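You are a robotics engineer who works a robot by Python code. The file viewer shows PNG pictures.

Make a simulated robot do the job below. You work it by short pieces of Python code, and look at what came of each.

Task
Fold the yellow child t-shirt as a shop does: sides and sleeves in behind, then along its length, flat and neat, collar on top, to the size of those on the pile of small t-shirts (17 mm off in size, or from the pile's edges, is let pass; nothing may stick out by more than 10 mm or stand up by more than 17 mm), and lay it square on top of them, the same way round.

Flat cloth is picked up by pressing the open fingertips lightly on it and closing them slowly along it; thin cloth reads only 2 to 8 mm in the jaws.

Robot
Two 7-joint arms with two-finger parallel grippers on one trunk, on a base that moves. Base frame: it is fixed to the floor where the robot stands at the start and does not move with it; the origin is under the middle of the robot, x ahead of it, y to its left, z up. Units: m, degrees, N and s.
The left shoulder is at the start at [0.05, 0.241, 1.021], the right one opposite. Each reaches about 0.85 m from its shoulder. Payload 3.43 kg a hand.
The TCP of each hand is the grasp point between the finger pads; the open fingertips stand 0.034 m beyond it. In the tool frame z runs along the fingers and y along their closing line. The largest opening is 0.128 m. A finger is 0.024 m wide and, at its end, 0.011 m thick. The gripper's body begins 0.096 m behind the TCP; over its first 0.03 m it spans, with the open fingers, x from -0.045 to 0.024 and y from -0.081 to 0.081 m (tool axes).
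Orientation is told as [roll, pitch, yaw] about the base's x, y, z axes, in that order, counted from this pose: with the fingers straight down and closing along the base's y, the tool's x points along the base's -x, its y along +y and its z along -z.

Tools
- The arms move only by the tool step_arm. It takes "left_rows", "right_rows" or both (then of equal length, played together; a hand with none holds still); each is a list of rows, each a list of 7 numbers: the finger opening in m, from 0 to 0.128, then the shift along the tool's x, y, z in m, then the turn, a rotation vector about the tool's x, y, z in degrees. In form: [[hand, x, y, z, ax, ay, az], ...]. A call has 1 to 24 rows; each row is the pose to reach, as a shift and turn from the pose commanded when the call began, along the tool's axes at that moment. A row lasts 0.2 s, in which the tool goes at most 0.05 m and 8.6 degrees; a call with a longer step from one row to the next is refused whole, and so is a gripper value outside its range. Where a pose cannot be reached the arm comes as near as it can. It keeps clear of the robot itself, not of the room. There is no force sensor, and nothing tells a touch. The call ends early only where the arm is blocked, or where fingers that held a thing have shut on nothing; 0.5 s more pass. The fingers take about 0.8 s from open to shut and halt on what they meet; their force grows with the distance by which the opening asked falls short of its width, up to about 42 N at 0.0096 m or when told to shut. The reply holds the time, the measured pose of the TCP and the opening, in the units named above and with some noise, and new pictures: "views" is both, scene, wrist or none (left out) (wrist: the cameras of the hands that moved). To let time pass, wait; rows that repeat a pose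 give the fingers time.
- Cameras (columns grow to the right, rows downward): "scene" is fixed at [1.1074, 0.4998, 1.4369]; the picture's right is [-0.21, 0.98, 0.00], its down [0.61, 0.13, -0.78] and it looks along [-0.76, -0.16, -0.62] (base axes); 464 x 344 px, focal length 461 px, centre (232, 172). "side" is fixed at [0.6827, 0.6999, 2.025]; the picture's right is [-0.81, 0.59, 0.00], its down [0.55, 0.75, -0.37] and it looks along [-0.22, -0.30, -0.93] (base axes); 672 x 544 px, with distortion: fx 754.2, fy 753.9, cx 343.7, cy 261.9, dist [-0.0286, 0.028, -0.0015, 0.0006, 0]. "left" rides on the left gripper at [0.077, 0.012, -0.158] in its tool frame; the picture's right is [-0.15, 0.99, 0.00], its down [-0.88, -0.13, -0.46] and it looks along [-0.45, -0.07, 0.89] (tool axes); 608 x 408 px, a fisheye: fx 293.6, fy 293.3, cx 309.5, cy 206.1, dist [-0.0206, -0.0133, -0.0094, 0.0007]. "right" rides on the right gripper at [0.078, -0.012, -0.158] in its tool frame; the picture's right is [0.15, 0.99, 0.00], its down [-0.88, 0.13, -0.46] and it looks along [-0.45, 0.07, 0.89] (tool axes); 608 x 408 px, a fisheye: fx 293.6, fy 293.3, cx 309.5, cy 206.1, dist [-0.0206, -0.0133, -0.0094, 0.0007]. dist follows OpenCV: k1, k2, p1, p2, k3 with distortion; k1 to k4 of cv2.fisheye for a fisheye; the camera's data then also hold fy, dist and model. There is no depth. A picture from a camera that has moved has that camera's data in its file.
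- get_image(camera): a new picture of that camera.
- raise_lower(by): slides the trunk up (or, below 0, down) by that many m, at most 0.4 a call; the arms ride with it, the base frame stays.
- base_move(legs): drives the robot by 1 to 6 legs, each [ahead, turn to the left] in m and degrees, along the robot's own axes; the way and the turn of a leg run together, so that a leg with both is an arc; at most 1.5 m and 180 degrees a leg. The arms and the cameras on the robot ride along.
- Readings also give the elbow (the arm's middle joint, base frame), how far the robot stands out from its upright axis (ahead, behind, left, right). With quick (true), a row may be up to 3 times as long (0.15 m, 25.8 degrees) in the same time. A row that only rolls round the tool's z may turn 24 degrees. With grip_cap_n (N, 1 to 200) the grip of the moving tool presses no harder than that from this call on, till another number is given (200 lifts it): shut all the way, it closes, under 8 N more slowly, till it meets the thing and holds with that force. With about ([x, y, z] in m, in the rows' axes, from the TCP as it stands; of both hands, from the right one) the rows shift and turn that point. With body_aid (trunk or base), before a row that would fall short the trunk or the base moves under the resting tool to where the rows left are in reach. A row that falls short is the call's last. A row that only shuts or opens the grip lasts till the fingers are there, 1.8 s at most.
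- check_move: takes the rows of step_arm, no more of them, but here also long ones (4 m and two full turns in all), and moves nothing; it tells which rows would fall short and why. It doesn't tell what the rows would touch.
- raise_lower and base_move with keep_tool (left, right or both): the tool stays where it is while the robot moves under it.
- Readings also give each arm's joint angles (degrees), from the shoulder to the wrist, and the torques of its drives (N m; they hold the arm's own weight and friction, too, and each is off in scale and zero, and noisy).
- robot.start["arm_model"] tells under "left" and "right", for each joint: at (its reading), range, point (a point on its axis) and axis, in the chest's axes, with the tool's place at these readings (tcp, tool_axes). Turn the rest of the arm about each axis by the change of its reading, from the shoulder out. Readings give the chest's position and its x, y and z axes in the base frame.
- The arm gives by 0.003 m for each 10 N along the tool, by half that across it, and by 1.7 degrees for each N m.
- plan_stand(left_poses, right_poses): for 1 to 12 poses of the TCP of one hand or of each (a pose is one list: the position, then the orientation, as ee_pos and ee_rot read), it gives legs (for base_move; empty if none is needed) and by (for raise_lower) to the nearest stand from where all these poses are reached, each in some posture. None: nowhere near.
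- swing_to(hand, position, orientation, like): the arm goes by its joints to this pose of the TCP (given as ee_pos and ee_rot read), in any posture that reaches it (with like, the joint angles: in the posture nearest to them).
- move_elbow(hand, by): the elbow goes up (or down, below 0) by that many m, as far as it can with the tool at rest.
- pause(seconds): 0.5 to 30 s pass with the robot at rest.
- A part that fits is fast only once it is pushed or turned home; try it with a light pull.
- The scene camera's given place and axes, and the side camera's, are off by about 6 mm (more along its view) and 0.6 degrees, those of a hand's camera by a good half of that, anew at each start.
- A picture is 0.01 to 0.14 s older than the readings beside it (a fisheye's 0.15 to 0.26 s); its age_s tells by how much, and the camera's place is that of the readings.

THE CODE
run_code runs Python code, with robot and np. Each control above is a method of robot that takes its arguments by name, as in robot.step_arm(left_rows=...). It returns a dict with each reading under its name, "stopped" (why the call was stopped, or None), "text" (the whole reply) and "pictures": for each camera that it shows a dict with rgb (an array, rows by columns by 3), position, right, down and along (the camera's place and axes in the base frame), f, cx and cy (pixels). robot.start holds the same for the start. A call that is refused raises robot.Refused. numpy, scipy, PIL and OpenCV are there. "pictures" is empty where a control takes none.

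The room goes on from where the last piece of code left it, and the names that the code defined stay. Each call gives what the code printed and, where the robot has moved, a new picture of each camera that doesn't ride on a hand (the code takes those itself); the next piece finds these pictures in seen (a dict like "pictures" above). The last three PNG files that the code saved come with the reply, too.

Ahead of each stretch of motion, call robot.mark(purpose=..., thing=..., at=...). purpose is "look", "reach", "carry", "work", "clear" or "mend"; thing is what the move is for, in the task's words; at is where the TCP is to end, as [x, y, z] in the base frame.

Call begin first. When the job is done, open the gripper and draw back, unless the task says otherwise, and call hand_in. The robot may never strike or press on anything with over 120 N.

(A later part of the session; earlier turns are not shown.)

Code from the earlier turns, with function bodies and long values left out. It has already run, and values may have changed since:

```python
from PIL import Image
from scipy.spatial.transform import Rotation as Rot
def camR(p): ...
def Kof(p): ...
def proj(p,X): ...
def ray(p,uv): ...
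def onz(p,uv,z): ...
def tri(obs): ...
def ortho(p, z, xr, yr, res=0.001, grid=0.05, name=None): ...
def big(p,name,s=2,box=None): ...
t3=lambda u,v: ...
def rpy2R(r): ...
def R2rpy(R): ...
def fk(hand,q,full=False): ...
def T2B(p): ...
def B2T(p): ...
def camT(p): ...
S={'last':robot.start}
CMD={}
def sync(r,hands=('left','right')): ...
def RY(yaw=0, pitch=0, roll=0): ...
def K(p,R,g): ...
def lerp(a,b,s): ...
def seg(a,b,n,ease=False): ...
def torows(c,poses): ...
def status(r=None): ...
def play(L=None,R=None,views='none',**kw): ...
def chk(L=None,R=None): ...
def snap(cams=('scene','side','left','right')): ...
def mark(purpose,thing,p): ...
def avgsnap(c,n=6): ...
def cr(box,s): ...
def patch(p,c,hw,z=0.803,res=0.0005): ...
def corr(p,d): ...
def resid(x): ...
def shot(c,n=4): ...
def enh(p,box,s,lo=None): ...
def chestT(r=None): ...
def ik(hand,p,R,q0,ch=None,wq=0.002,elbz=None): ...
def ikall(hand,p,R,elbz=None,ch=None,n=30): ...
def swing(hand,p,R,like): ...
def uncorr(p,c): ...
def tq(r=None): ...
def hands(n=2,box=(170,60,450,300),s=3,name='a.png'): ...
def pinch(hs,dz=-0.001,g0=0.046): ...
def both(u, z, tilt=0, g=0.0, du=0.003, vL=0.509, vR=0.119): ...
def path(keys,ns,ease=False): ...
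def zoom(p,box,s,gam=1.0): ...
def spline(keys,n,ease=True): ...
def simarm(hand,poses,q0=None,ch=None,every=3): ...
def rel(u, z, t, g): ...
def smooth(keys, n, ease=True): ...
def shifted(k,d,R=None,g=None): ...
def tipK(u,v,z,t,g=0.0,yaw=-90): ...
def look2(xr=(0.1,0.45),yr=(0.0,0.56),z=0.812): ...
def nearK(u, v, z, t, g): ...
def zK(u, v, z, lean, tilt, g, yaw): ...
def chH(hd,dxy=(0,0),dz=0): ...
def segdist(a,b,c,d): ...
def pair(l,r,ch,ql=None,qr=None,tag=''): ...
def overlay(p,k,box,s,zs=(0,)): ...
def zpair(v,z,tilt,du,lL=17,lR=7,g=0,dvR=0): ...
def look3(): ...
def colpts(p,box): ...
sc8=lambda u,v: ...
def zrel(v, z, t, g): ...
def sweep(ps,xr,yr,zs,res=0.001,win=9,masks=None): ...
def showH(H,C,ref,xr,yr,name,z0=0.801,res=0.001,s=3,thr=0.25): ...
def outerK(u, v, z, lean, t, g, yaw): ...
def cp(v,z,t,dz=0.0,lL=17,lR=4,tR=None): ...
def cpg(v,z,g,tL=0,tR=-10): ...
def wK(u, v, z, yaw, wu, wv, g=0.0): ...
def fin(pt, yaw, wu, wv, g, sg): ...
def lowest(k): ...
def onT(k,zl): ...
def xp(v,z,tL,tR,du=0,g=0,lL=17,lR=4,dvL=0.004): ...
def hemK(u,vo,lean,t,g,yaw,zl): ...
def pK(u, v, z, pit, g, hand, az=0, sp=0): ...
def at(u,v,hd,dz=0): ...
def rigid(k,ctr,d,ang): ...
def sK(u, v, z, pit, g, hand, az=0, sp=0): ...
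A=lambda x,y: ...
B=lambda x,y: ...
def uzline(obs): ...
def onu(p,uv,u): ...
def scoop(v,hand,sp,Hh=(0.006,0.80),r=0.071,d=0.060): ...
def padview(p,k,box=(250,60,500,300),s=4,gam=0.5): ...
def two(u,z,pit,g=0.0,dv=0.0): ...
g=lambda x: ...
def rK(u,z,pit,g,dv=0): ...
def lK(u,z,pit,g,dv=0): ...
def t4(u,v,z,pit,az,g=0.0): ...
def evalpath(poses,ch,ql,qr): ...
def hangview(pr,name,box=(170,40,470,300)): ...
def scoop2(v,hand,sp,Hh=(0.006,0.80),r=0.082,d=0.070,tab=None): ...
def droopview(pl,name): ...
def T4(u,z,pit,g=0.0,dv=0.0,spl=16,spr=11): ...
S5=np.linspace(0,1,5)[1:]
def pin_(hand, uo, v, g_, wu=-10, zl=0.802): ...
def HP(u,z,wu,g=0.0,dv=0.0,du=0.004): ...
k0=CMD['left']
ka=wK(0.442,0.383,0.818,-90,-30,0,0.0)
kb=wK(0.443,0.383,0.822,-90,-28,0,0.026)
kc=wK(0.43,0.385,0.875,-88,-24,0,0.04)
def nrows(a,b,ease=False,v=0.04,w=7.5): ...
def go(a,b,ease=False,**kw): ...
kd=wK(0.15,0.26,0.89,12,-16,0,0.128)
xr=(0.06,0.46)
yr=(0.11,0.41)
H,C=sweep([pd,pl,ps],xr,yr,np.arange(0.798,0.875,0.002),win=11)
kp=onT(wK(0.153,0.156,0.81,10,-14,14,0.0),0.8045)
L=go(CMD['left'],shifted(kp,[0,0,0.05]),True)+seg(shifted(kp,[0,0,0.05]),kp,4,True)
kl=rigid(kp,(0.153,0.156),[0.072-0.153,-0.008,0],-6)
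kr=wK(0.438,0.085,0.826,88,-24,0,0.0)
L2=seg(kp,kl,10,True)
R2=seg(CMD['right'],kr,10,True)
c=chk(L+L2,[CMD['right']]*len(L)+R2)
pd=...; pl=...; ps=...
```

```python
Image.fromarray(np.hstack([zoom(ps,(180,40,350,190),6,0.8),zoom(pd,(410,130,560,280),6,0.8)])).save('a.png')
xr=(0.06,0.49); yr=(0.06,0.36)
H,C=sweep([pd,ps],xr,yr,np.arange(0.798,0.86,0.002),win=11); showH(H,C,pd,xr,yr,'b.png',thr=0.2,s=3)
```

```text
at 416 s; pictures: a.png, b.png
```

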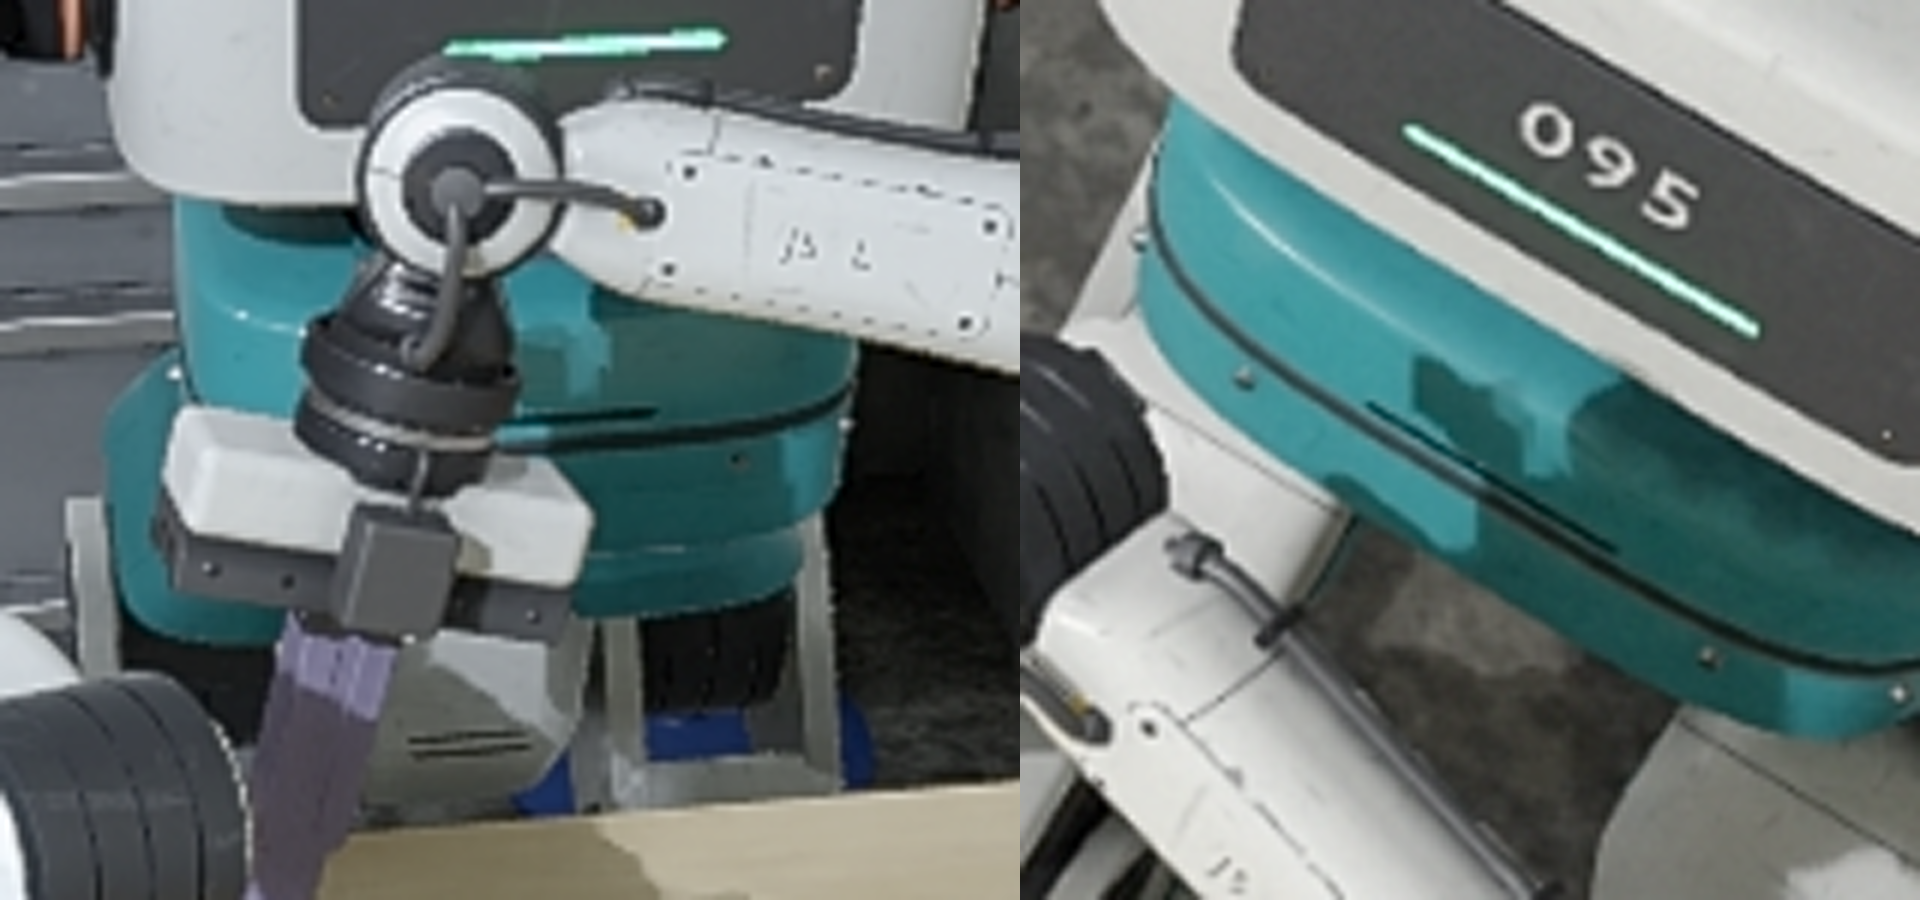

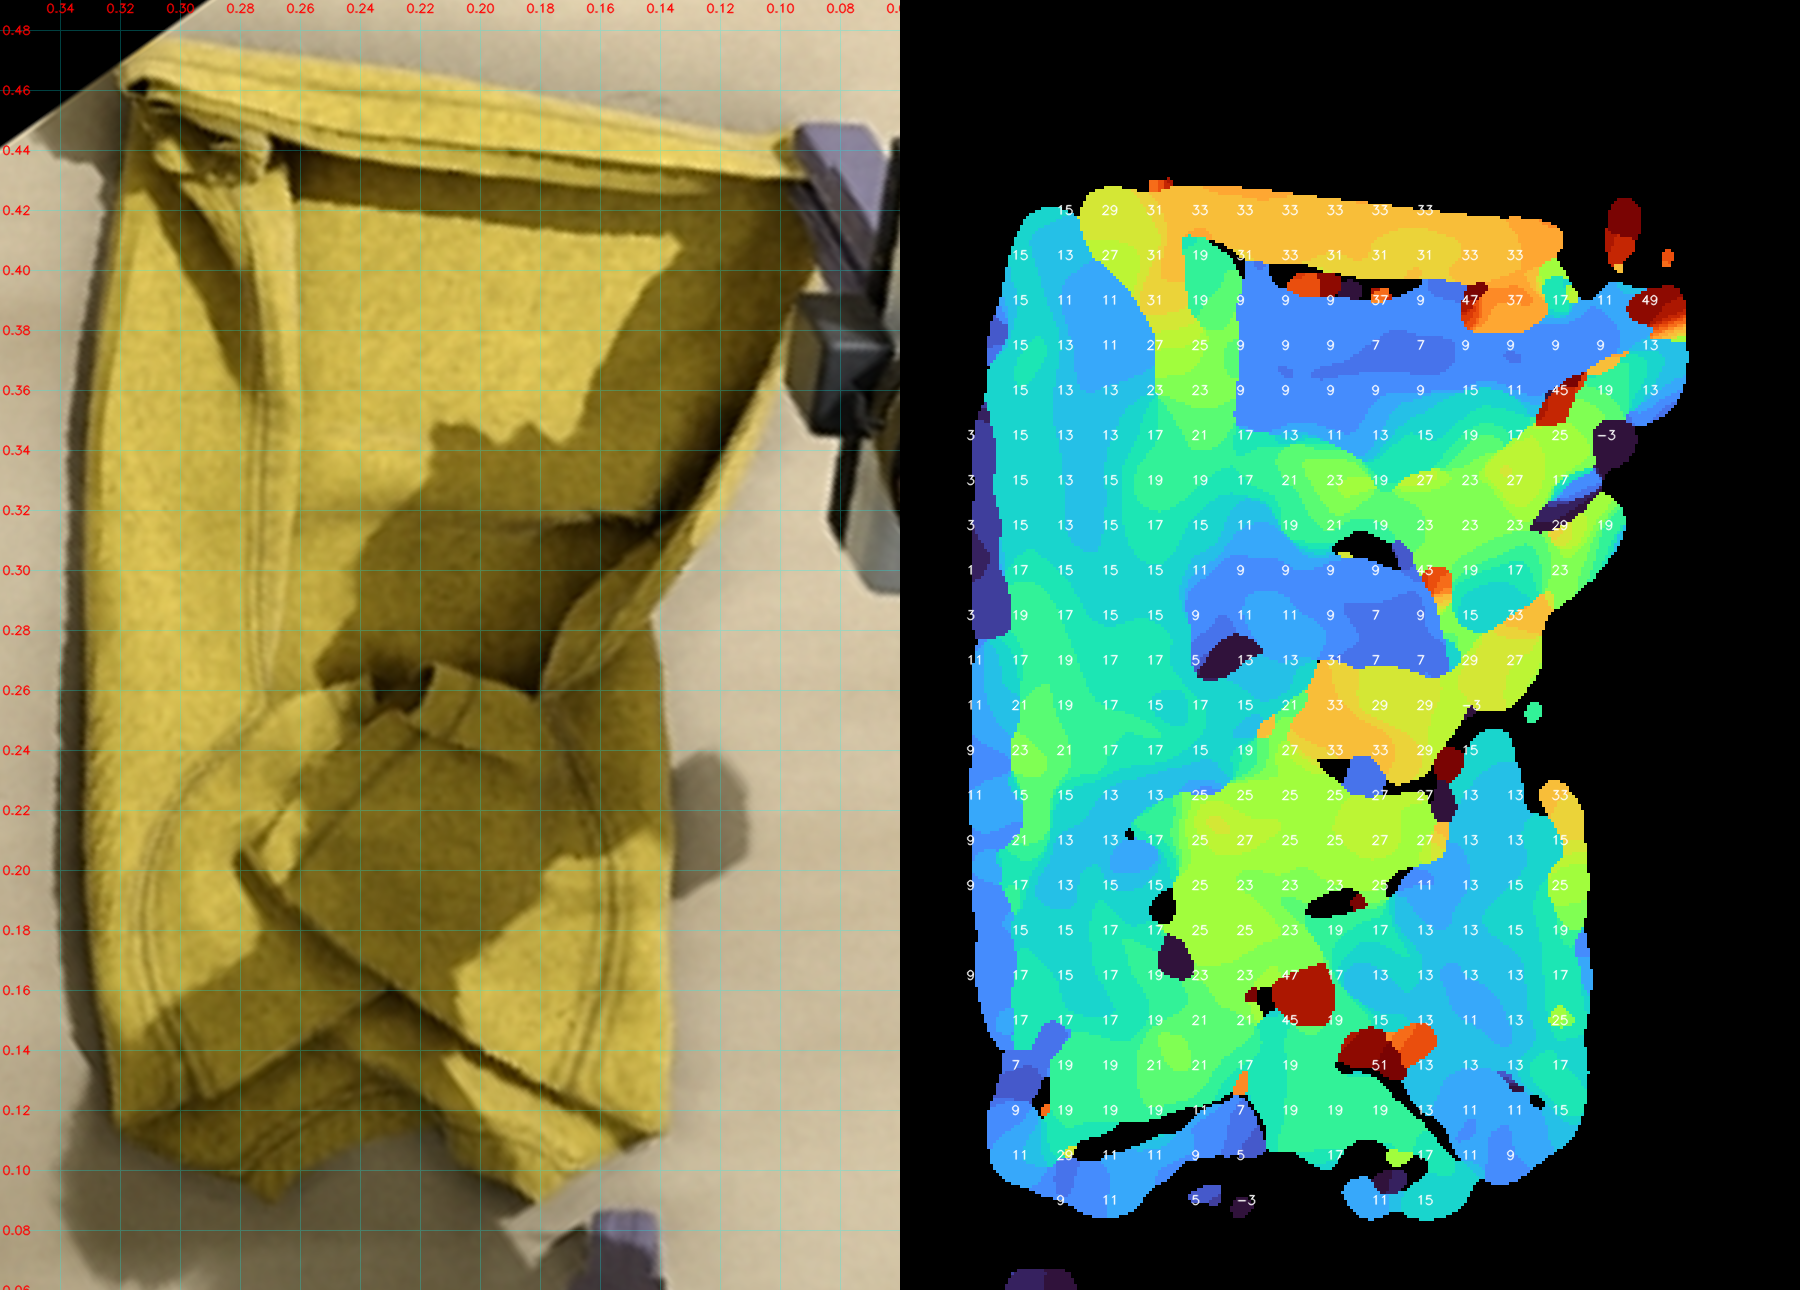

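```python
print(tri([(ps,np.array([302.5,116.2])),(pd,np.array([524.2,238.7]))]))
kp=onT(wK(0.150,0.227,0.81,-2,-8,0,0.116),0.8025)
k0=CMD['left']; kup=shifted(kp,[0,0,0.05])
L=seg(k0,shifted(k0,[0.01,0.005,0.04],g=0.05),2)+go(shifted(k0,[0.01,0.005,0.04],g=0.05),kup,True,v=0.025)+seg(kup,kp,4,True)
ks=dict(kp,g=0.128); kl=rigid(ks,(0.15,0.227),[-0.072,0.012,0],2)
kr=wK(0.372,0.099,0.822,88,-14,0,0.0)
L2=seg(kp,kl,9,True); R2=seg(CMD['right'],kr,9,True)
c=chk(L+L2,[CMD['right']]*len(L)+R2)
if 'every row is in reach' in c['text']:
    mark('mend','yellow t-shirt: spread the shoulders and draw the strip nearer',kl['p'])
    r=play(L,grip_cap_n=200); status(); r=play(L2,R2); status()
    ps=shot('scene');pd=shot('side');pl=shot('left');pr=shot('right')
    a=ortho(pd,0.812,(-0.03,0.48),(0.02,0.42),res=0.0005); b=ortho(pl,0.812,(-0.03,0.48),(0.02,0.42),res=0.0005)
    Image.fromarray(g(np.hstack([a,b]))).save('a.png')
    Image.fromarray(np.hstack([pl['rgb'],pr['rgb']])).resize((1824,612),Image.BICUBIC).save('c.png')
```

```text
(array([-0.1573,  0.3633,  0.8488]), [array([0.3, 0.2]), array([-0.2, -0.4])])
every row is in reach
left T [0.1455 0.2271 0.8398] err [0.2 0.1 1.6] rpy [ 0.1 -8.  -2.2] w 0.1155 q [89.6, 2.3, -84.1, 87.5, 81.4, -94.8, 81.7] elb [0.0654 0.5237 1.043 ]
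right T [0.4239 0.0854 0.8571] err [-0.3  0.4  0. ] rpy [-24.2  -0.9  88. ] w 0.0033 q [91.3, 20.9, -86.1, 49.7, 76.0, -73.1, -57.1] elb [ 0.057  -0.0436  1.051 ]
t 419.1 base T [-0.2921  0.2852] 0.6 chest z 1.0433 out [0.74, 0.28, 0.3, 0.4] stopped None
left T [0.0747 0.2381 0.8396] err [ 1.4 -0.7  1.4] rpy [ 0.2 -8.2 -0.1] w 0.1254 q [89.8, 4.5, -83.6, 103.4, 83.1, -97.6, 97.3] elb [0.0651 0.5354 1.04  ]
right T [0.3634 0.0988 0.8555] err [-0.4 -0.2  0.5] rpy [-14.1  -0.6  88.1] w 0.0033 q [93.4, 23.9, -87.3, 58.7, 82.5, -83.5, -52.4] elb [ 0.051  -0.0584  1.057 ]
t 421.3 base T [-0.2921  0.2852] 0.6 chest z 1.0391 out [0.7, 0.28, 0.3, 0.41] stopped None
at 421 s; pictures: scene, side, a.png, c.png
```

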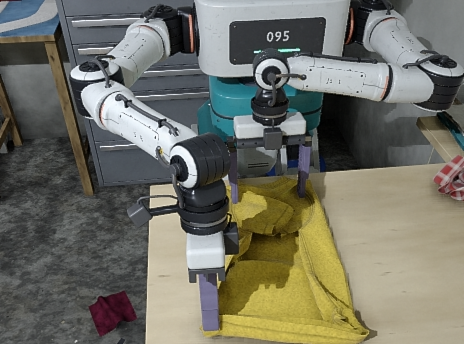

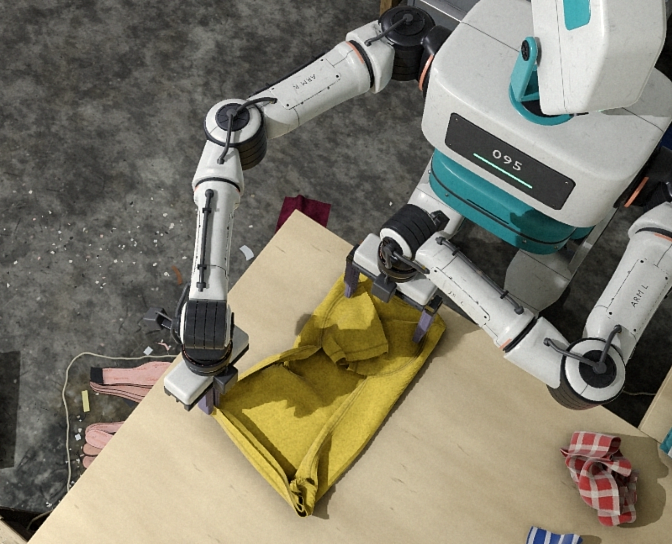

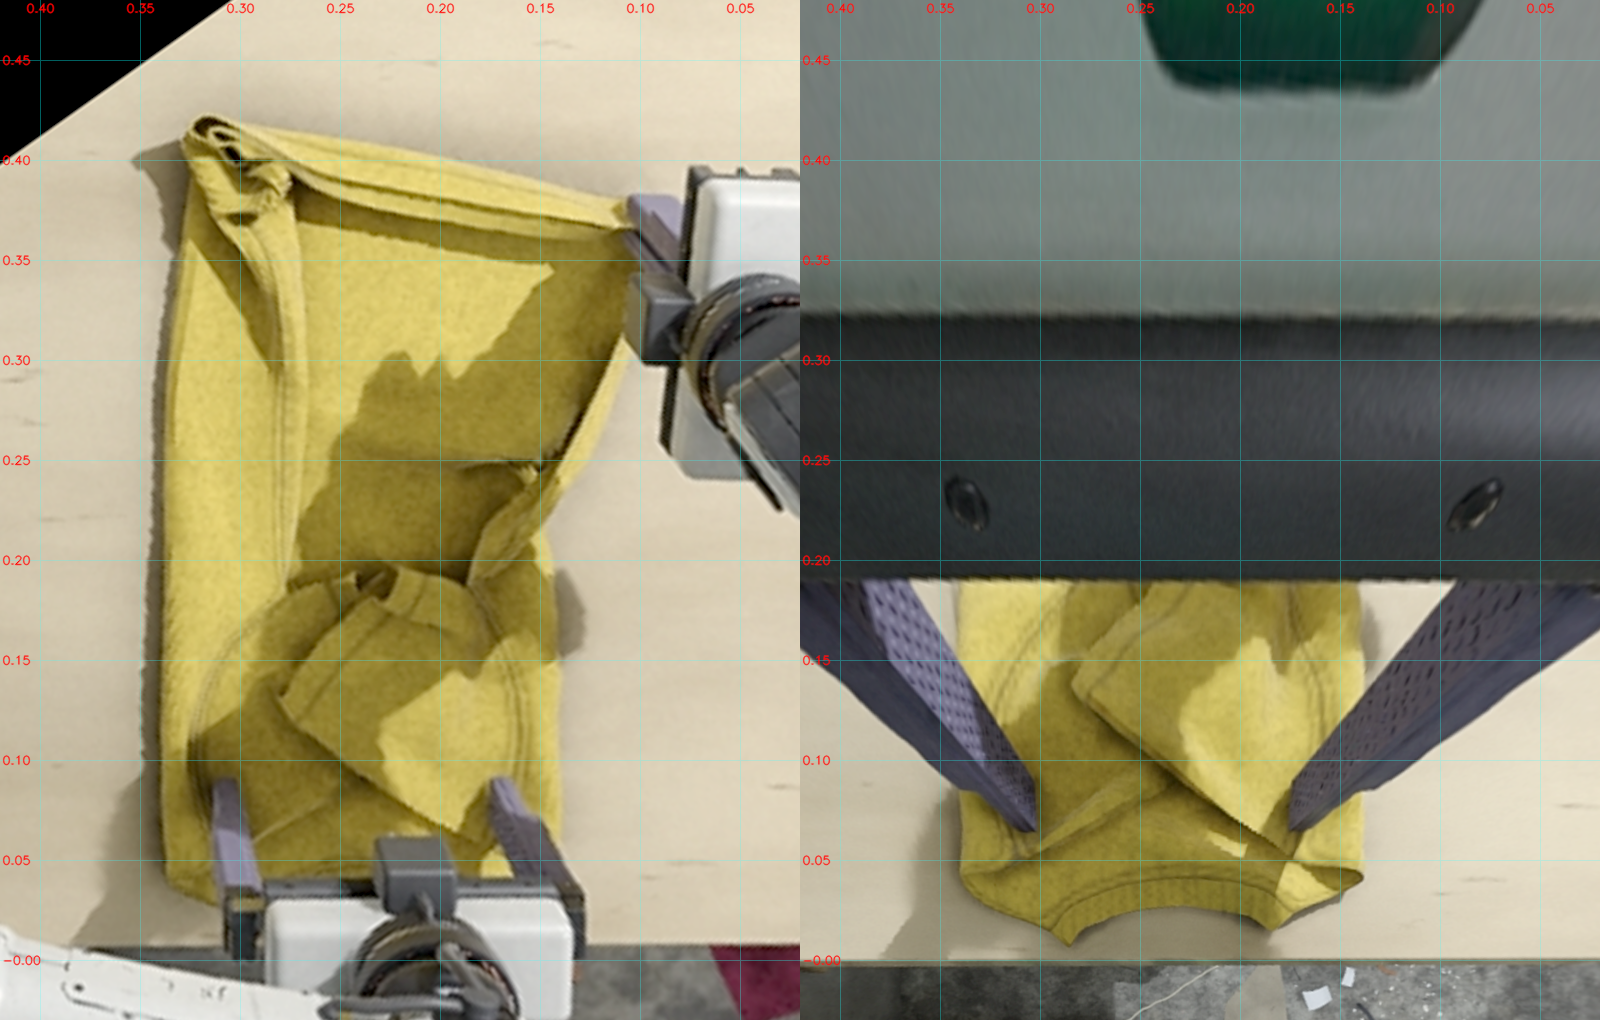

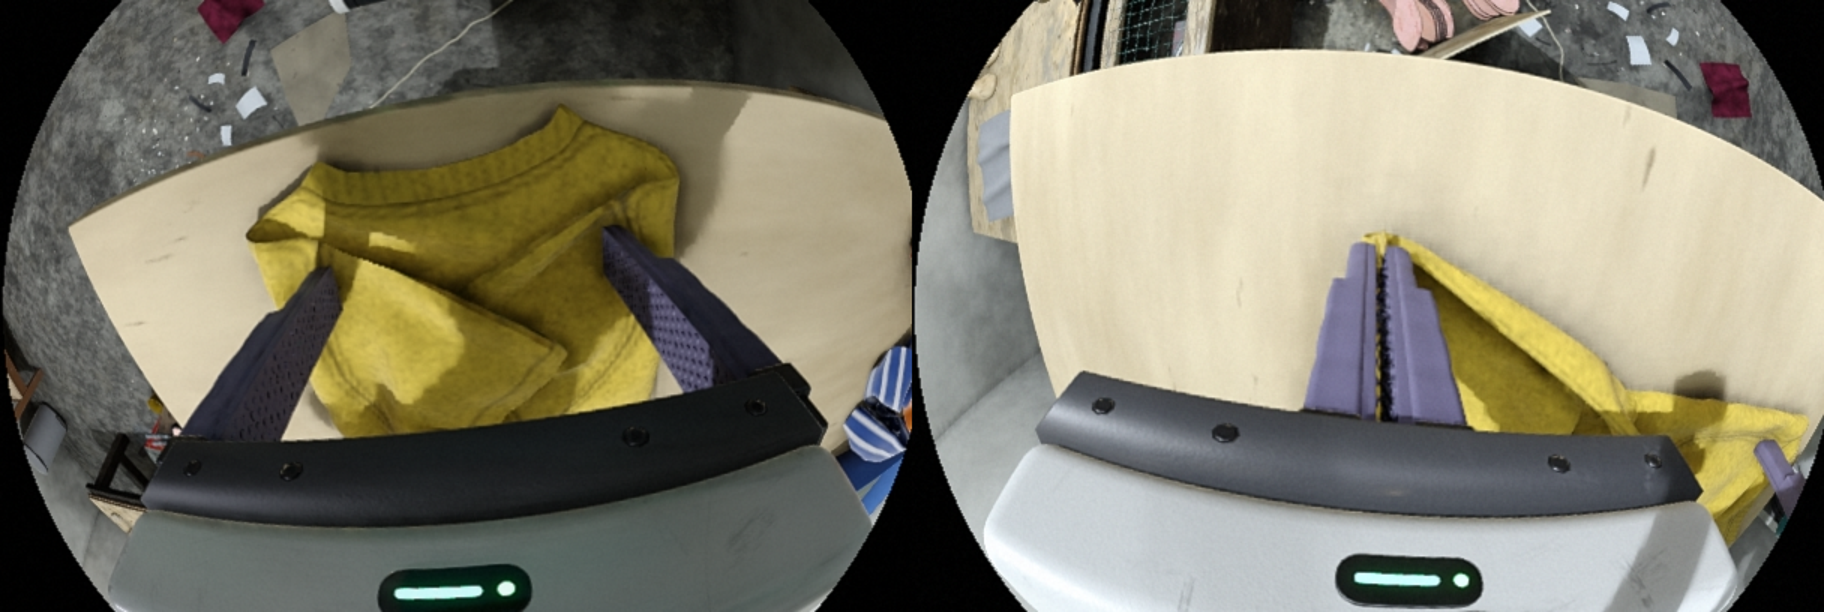

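```python
mark('mend','yellow t-shirt: flatten the curled hem',[0.43,0.10,0.84])
r=robot.base_move(legs=[[0.075,0]],keep_tool='both'); S['last']=r; status(r)
gl,gr=CMD['left']['g'],CMD['right']['g']; zl=CMD['left']['p'][2]; sync(r)
def nf(u,v,zl,wu,g_,yaw=88): return onT(fin((u,v,0.81),yaw,wu,0,g_,1),zl)
ks=[wK(0.376,0.099,0.813,88,2,0,0.0),nf(0.374,0.099,0.808,4,0.026),nf(0.40,0.10,0.8065,-3,0.026),nf(0.44,0.10,0.806,-12,0.026),nf(0.44,0.11,0.85,-12,0.04)]
R=seg(CMD['right'],ks[0],3)+seg(ks[0],ks[1],3)+seg(ks[1],ks[2],2)+seg(ks[2],ks[3],3)+seg(ks[3],ks[4],2)
kw=wK(0.335,0.238,0.875,0,-8,0,0.124)
R+=go(ks[4],kw,True)
c=chk(None,R)
if 'every row is in reach' in c['text']:
    r=play(None,R,grip_cap_n=200); status()
    ps=shot('scene');pd=shot('side');pl=shot('left');pr=shot('right')
    a=ortho(pd,0.812,(-0.01,0.50),(0.02,0.42),res=0.0005); b=ortho(pr,0.812,(-0.01,0.50),(0.02,0.42),res=0.0005)
    Image.fromarray(g(np.hstack([a,b]))).save('a.png')
    big(ps,'b.png',6,(170,170,400,344))
```

```text
left T [0.0728 0.2388 0.8396] err [-0.5 -0.1  1.4] rpy [ 0.1 -8.2 -0.1] w 0.1254 q [89.7, 1.5, -83.9, 115.4, 84.8, -98.9, 112.3] elb [0.139  0.5199 1.043 ]
right T [0.363  0.0991 0.8553] err [-0.7  0.1  0.3] rpy [-14.1  -0.6  88.1] w 0.0033 q [93.0, 36.0, -87.0, 85.1, 81.3, -85.7, -38.2] elb [ 0.0978 -0.1165  1.057 ]
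t 423.7 base T [-0.2203  0.2881] 0.7 chest z 1.0422 out [0.62, 0.28, 0.3, 0.47] stopped None
every row is in reach
left T [0.0729 0.2387 0.8401] err [ 0.1 -0.   0.5] rpy [ 0.2 -8.1 -0.1] w 0.1254 q [89.8, 1.4, -83.8, 115.3, 85.0, -99.0, 112.3] elb [0.139  0.5199 1.043 ]
right T [0.3302 0.2386 0.9085] err [-0.   0.6 -0.2] rpy [-0.2 -7.9  0. ] w 0.1237 q [98.3, 14.4, -83.9, 73.6, 88.4, -96.3, 59.8] elb [ 0.1366 -0.0082  1.088 ]
t 430.3 base T [-0.2203  0.2881] 0.7 chest z 1.0419 out [0.58, 0.28, 0.3, 0.36] stopped None
at 430 s; pictures: scene, side, a.png, b.png
```

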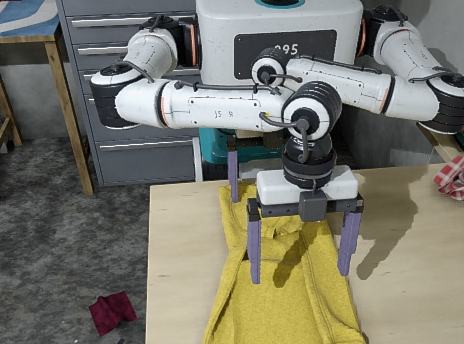

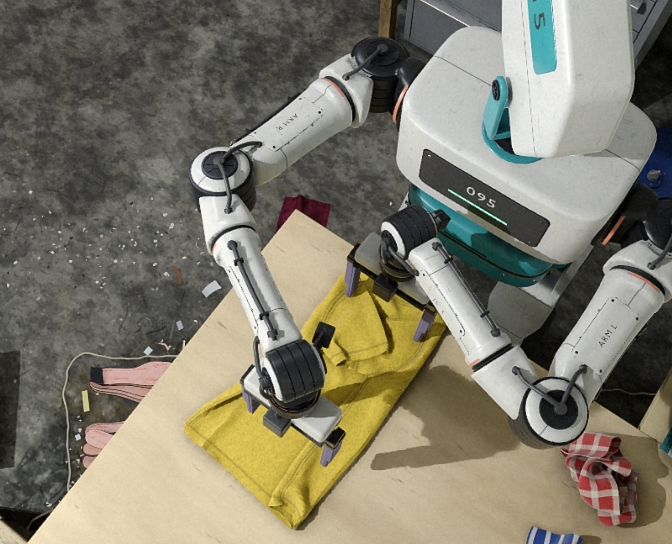

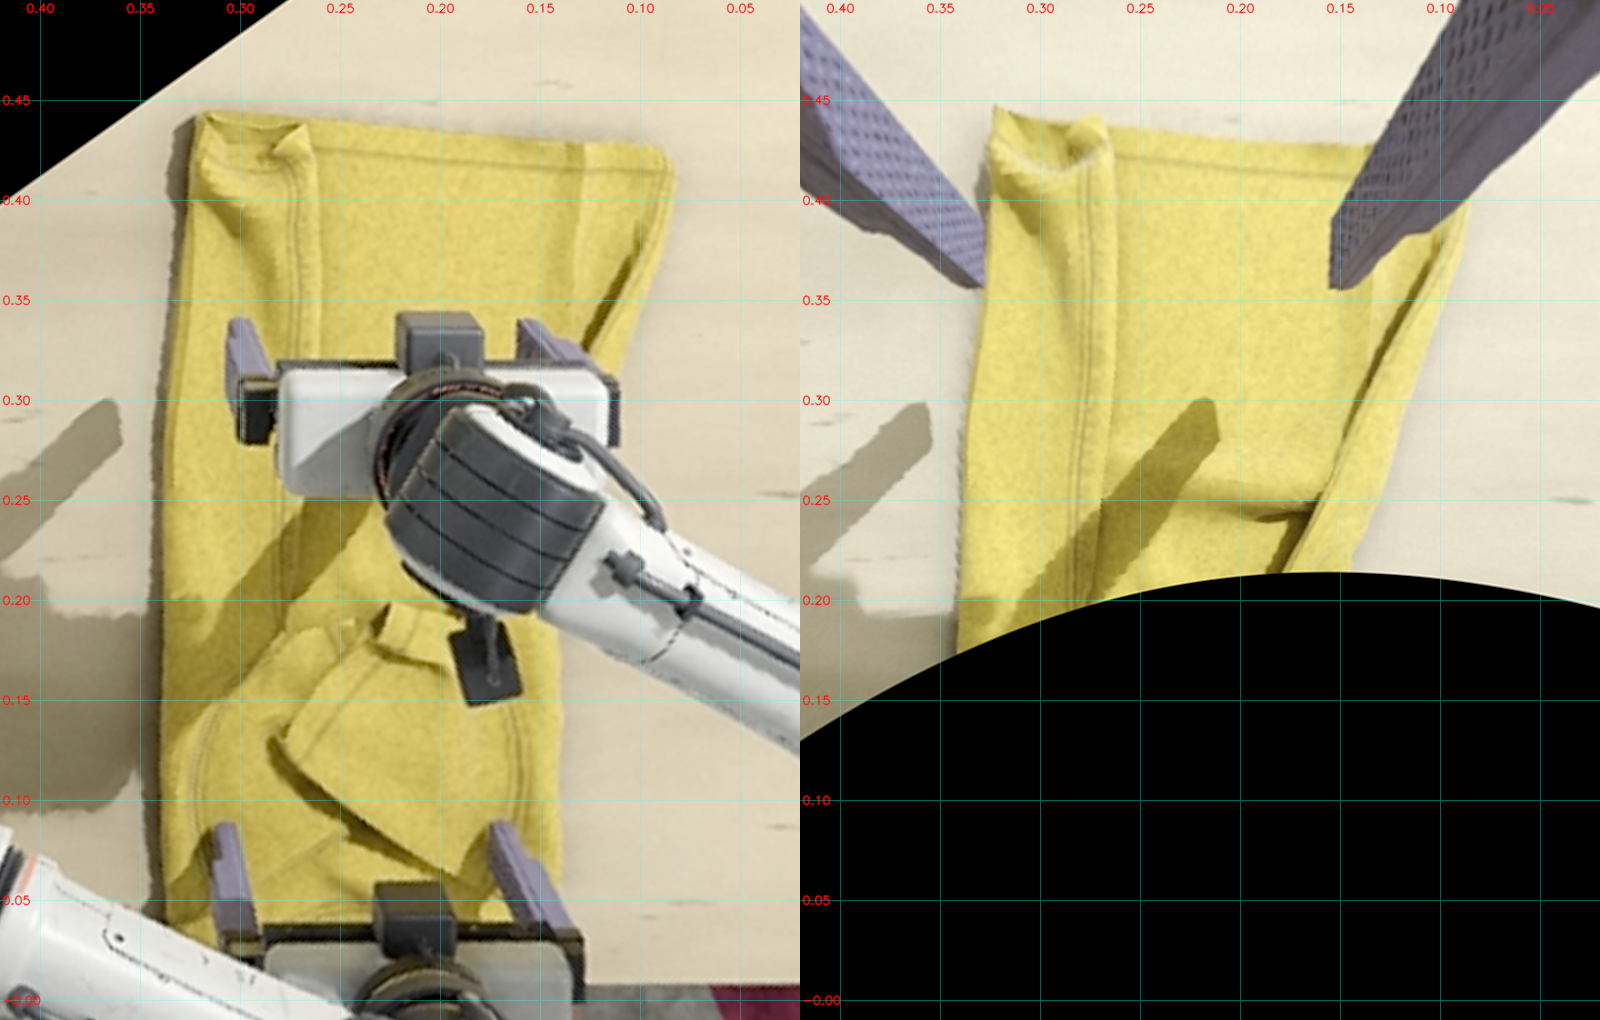

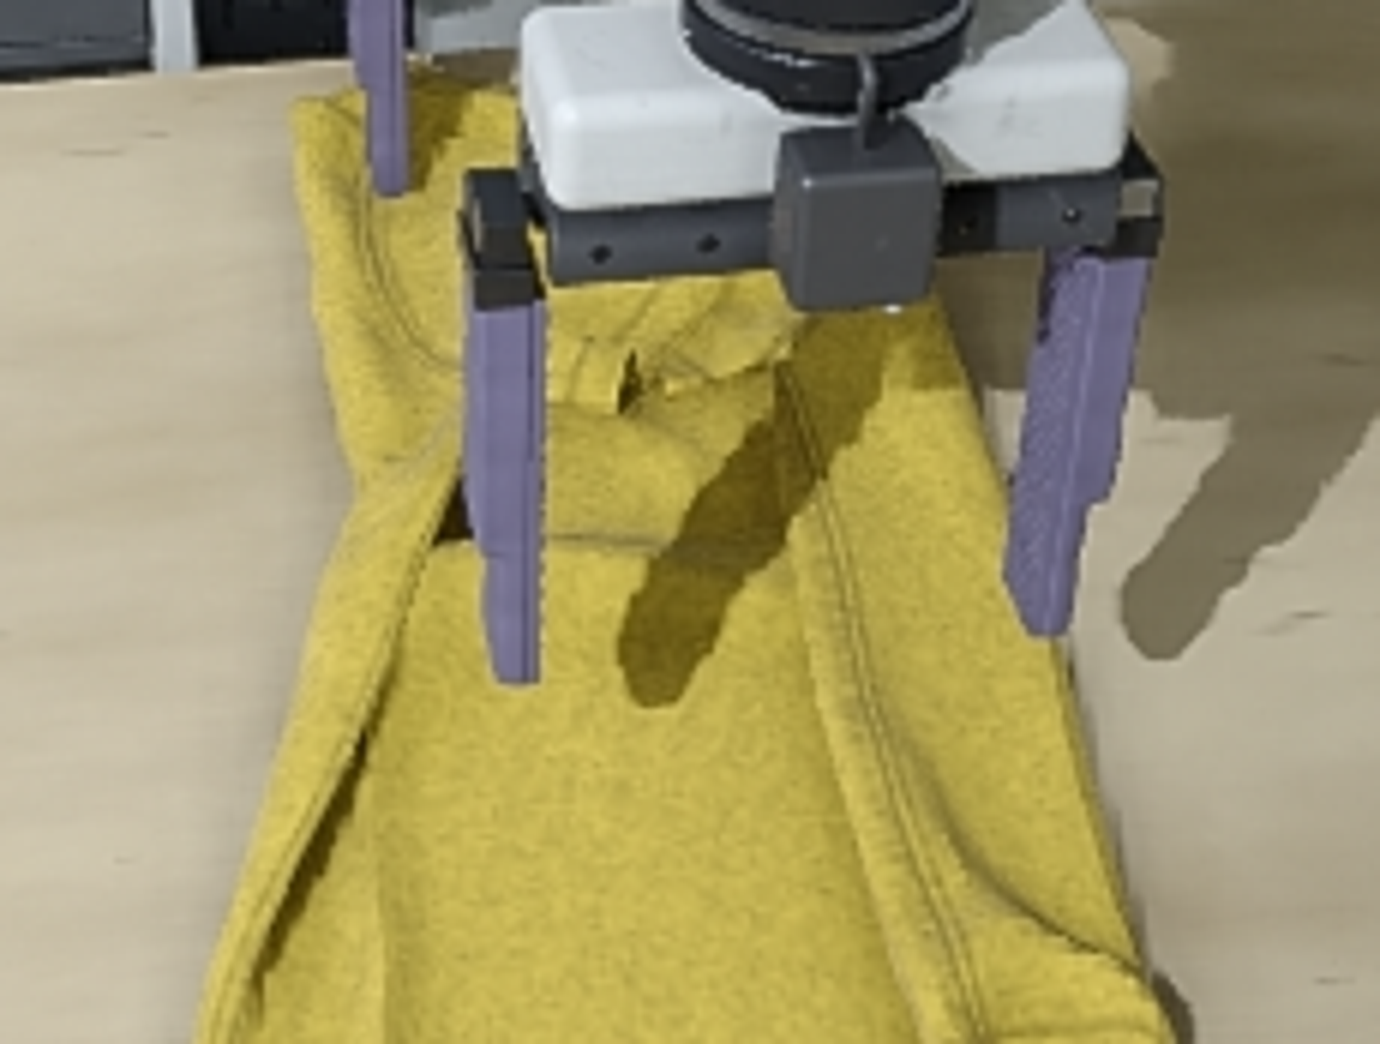

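```python
w0=onT(wK(0.345,0.229,0.81,0,-10,-1.0,0.124),0.8042); w1=onT(wK(0.42,0.226,0.81,0,-18,-1.0,0.124),0.8042); w2=onT(wK(0.478,0.224,0.81,0,-24,-1.0,0.124),0.8042)
kh=wK(0.42,0.10,0.875,0,-12,-6,0.045)
R=seg(CMD['right'],w0,4,True)+seg(w0,w1,4)+seg(w1,w2,4)+seg(w2,shifted(w2,[0,-0.005,0.035]),2)+go(shifted(w2,[0,-0.005,0.035]),kh,True)
c=chk(None,R)
if 'every row is in reach' in c['text']:
    mark('mend','yellow t-shirt: wipe the left hem corner flat',w2['p'])
    r=play(None,R,grip_cap_n=200); status()
    ps=shot('scene');pd=shot('side');pl=shot('left');pr=shot('right')
    a=ortho(pd,0.810,(0.13,0.50),(0.02,0.39),res=0.0004); b=ortho(pr,0.806,(0.13,0.50),(0.02,0.39),res=0.0004)
    Image.fromarray(g(np.hstack([a,b]))).save('a.png')
    big(ps,'b.png',6,(170,170,400,344))
```

```text
every row is in reach
left T [0.0729 0.2387 0.8401] err [ 0.1 -0.   0.5] rpy [ 0.2 -8.1 -0.1] w 0.1254 q [90.3, 1.5, -84.0, 115.2, 85.4, -98.7, 112.3] elb [0.139  0.5199 1.045 ]
right T [0.4128 0.0962 0.9083] err [-0.1 -0.3  0.2] rpy [  6.4 -12.1  -0.7] w 0.0455 q [96.1, 29.2, -81.9, 64.0, 88.0, -88.7, 35.6] elb [ 0.1138 -0.085   1.074 ]
t 434.6 base T [-0.2203  0.2881] 0.7 chest z 1.0412 out [0.65, 0.28, 0.3, 0.44] stopped None
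at 435 s; pictures: scene, side, a.png, b.png
```

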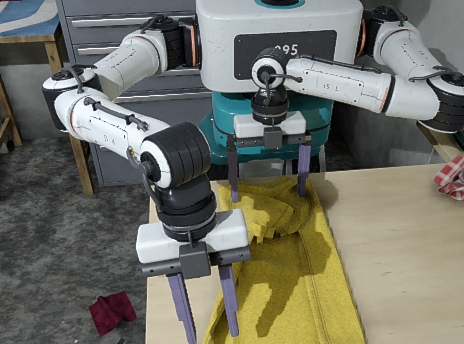

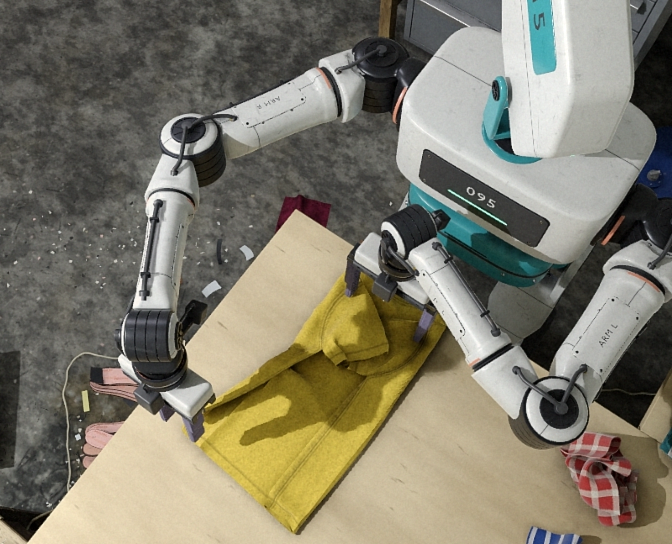

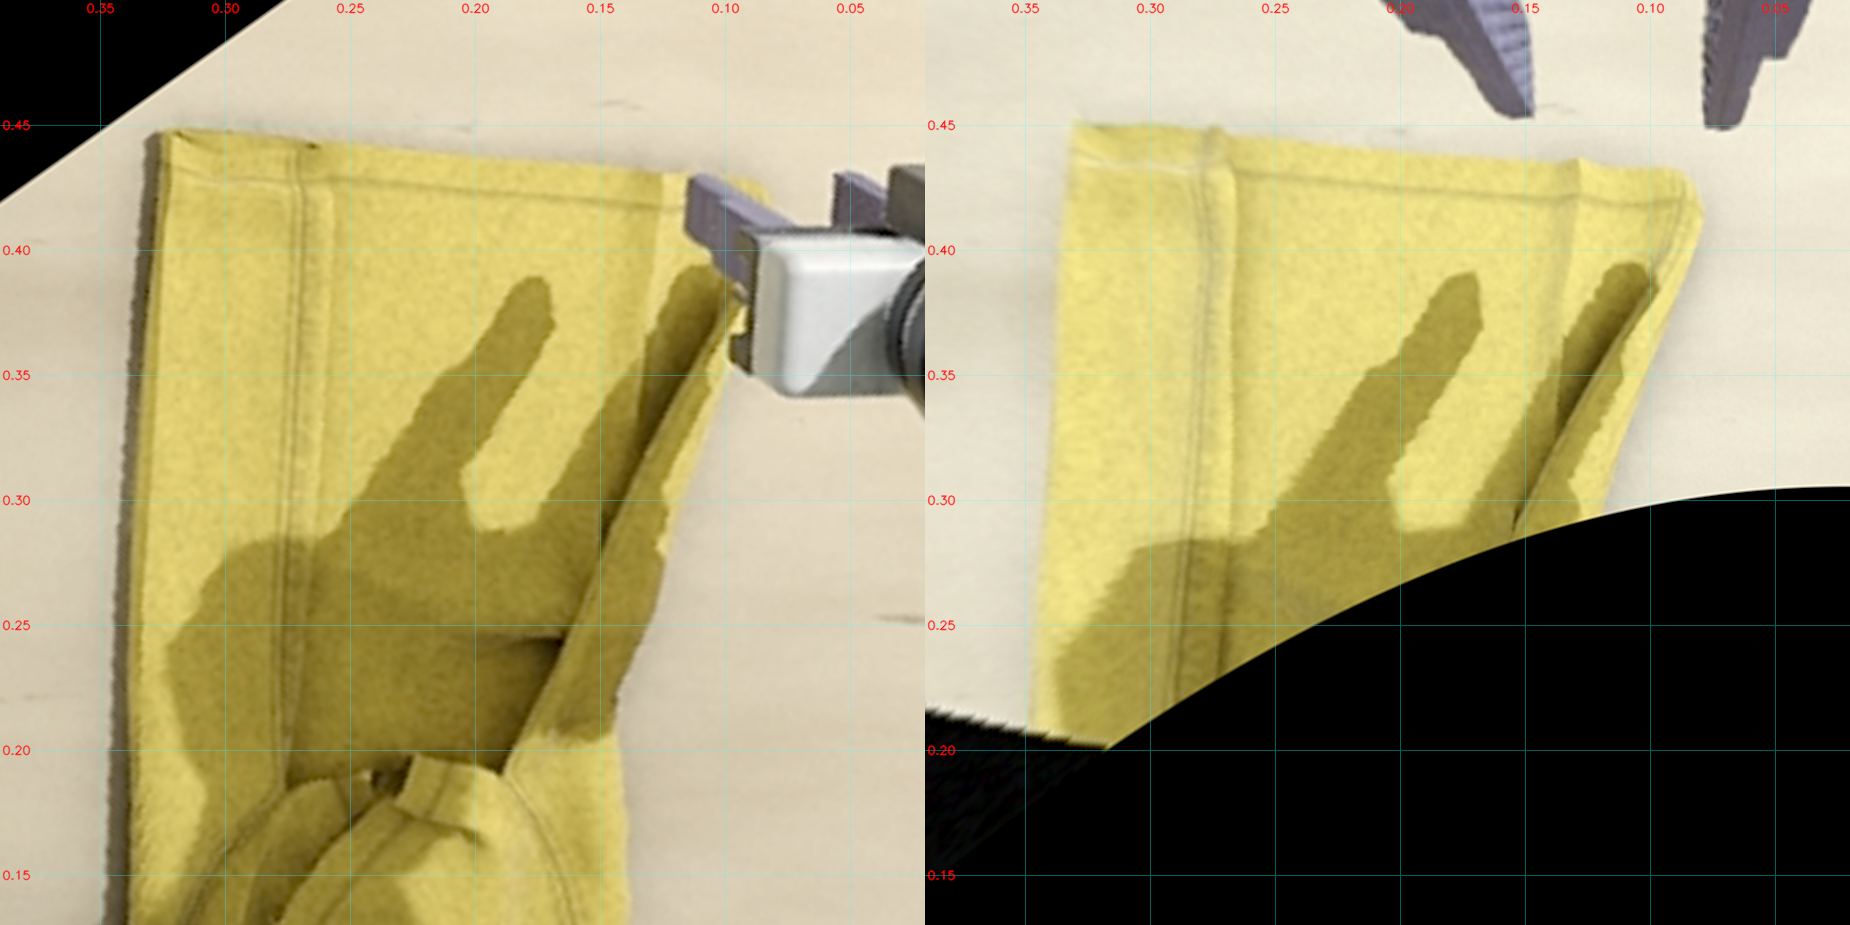

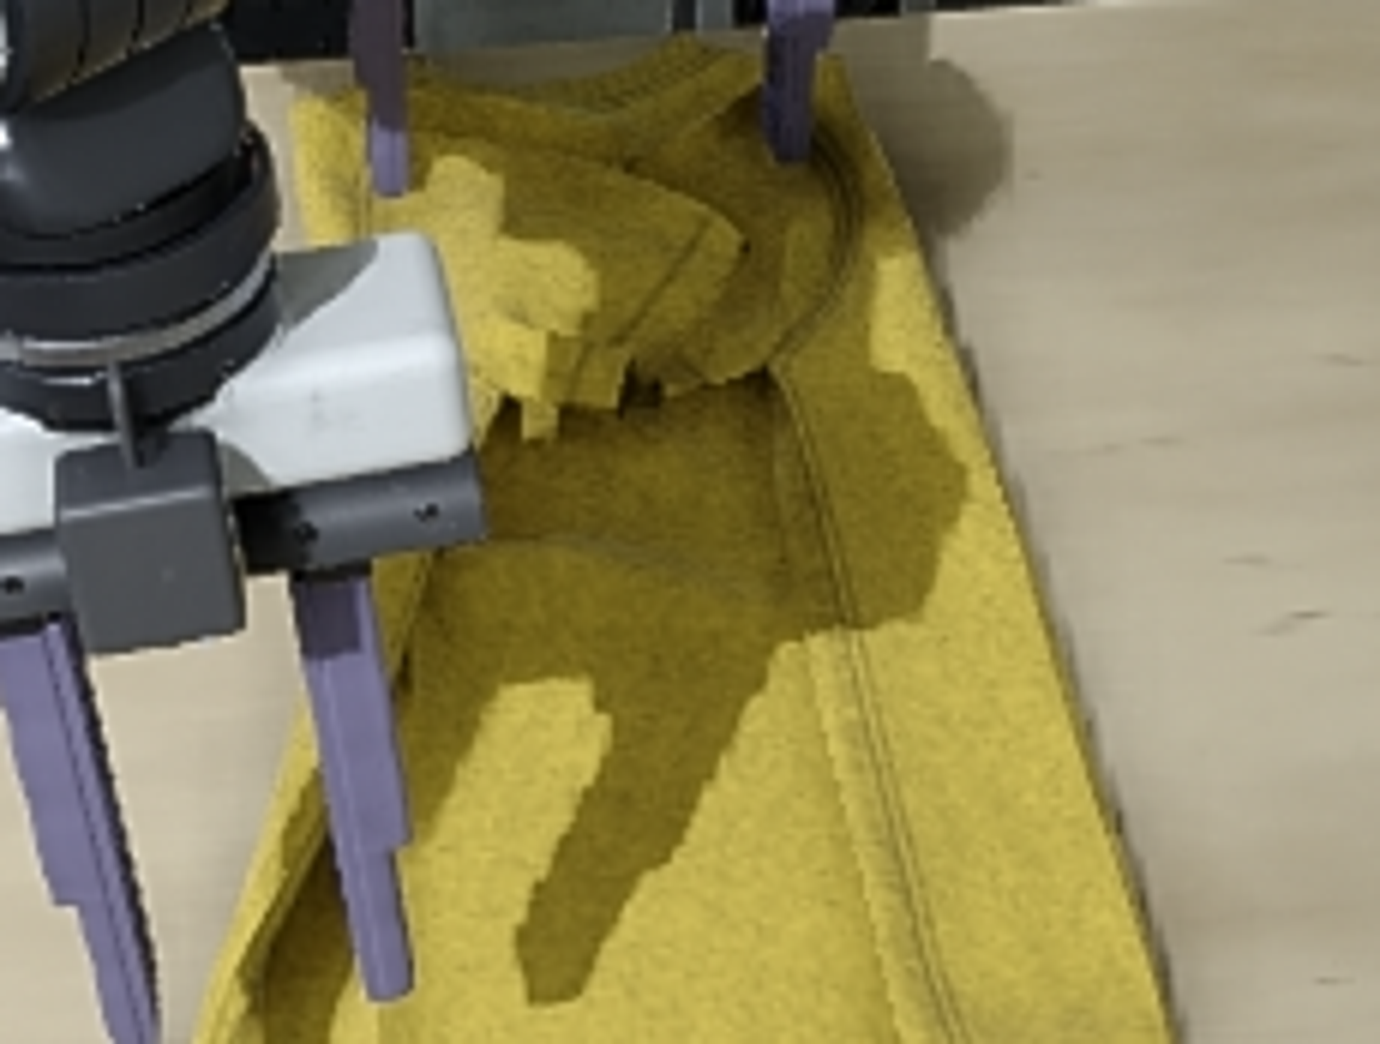

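```python
status()
def sp_(vo,g_,u=0.411,wv=0,zl=0.802): return onT(fin((u,vo,0.805),0,-6,wv,g_,-1),zl)
r0=sp_(0.067,0.040); rs=[sp_(0.067+0.028*s,0.040-0.030*s) for s in S5]
R=seg(CMD['right'],r0,5,True)+rs
rc=dict(rs[-1],g=0.0)
ks=[wK(0.414,0.118,0.838,0,-8,5),wK(0.419,0.150,0.852,0,-10,12),wK(0.425,0.185,0.840,0,-11,20),wK(0.429,0.206,0.822,0,-12,25)]
R2=seg(rc,ks[0],3)+seg(ks[0],ks[1],2)+seg(ks[1],ks[2],2)+seg(ks[2],ks[3],3)
c=chk(None,R+[rc]+R2)
if 'every row is in reach' in c['text']:
    mark('mend','yellow t-shirt: fold the right side in again',ks[-1]['p'])
    r=play(None,R,grip_cap_n=200); r=play(None,[rc],grip_cap_n=10); print('w',r['right_gripper_width'])
    if r['right_gripper_width']>0.0008: r=play(None,R2)
    status()
    ps=shot('scene');pd=shot('side');pl=shot('left');pr=shot('right')
    a=ortho(pd,0.810,(0.13,0.50),(0.02,0.39),res=0.0004); b=ortho(pr,0.810,(0.13,0.50),(0.02,0.39),res=0.0004)
    Image.fromarray(g(np.hstack([a,b]))).save('a.png')
    big(ps,'b.png',6,(170,170,400,344))
```

```text
left T [0.0729 0.2387 0.8401] err [ 0.1 -0.   0.5] rpy [ 0.2 -8.1 -0.1] w 0.1254 q [90.3, 1.5, -84.0, 115.2, 85.4, -98.7, 112.3] elb [0.139  0.5199 1.045 ]
right T [0.4128 0.0962 0.9083] err [-0.1 -0.3  0.2] rpy [  6.4 -12.1  -0.7] w 0.0455 q [96.1, 29.2, -81.9, 64.0, 88.0, -88.7, 35.6] elb [ 0.1138 -0.085   1.074 ]
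t 434.6 base T [-0.2203  0.2881] 0.7 chest z 1.0412 out [0.65, 0.28, 0.3, 0.44] stopped None
every row is in reach
w 0.0036
left T [0.0729 0.2387 0.8401] err [ 0.1 -0.   0.5] rpy [ 0.2 -8.2 -0.1] w 0.1254 q [90.5, 1.4, -83.7, 115.2, 85.7, -98.9, 112.3] elb [0.139  0.5199 1.044 ]
right T [0.4222 0.2203 0.8526] err [ 0.1 -0.   0.5] rpy [-25.4 -11.7   2.6] w 0.0033 q [93.9, -15.2, -97.5, 22.6, 72.1, -96.0, 36.7] elb [0.1266 0.1493 1.057 ]
t 440.7 base T [-0.2203  0.2881] 0.7 chest z 1.0392 out [0.66, 0.28, 0.3, 0.3] stopped None
at 441 s; pictures: scene, side, a.png, b.png
```

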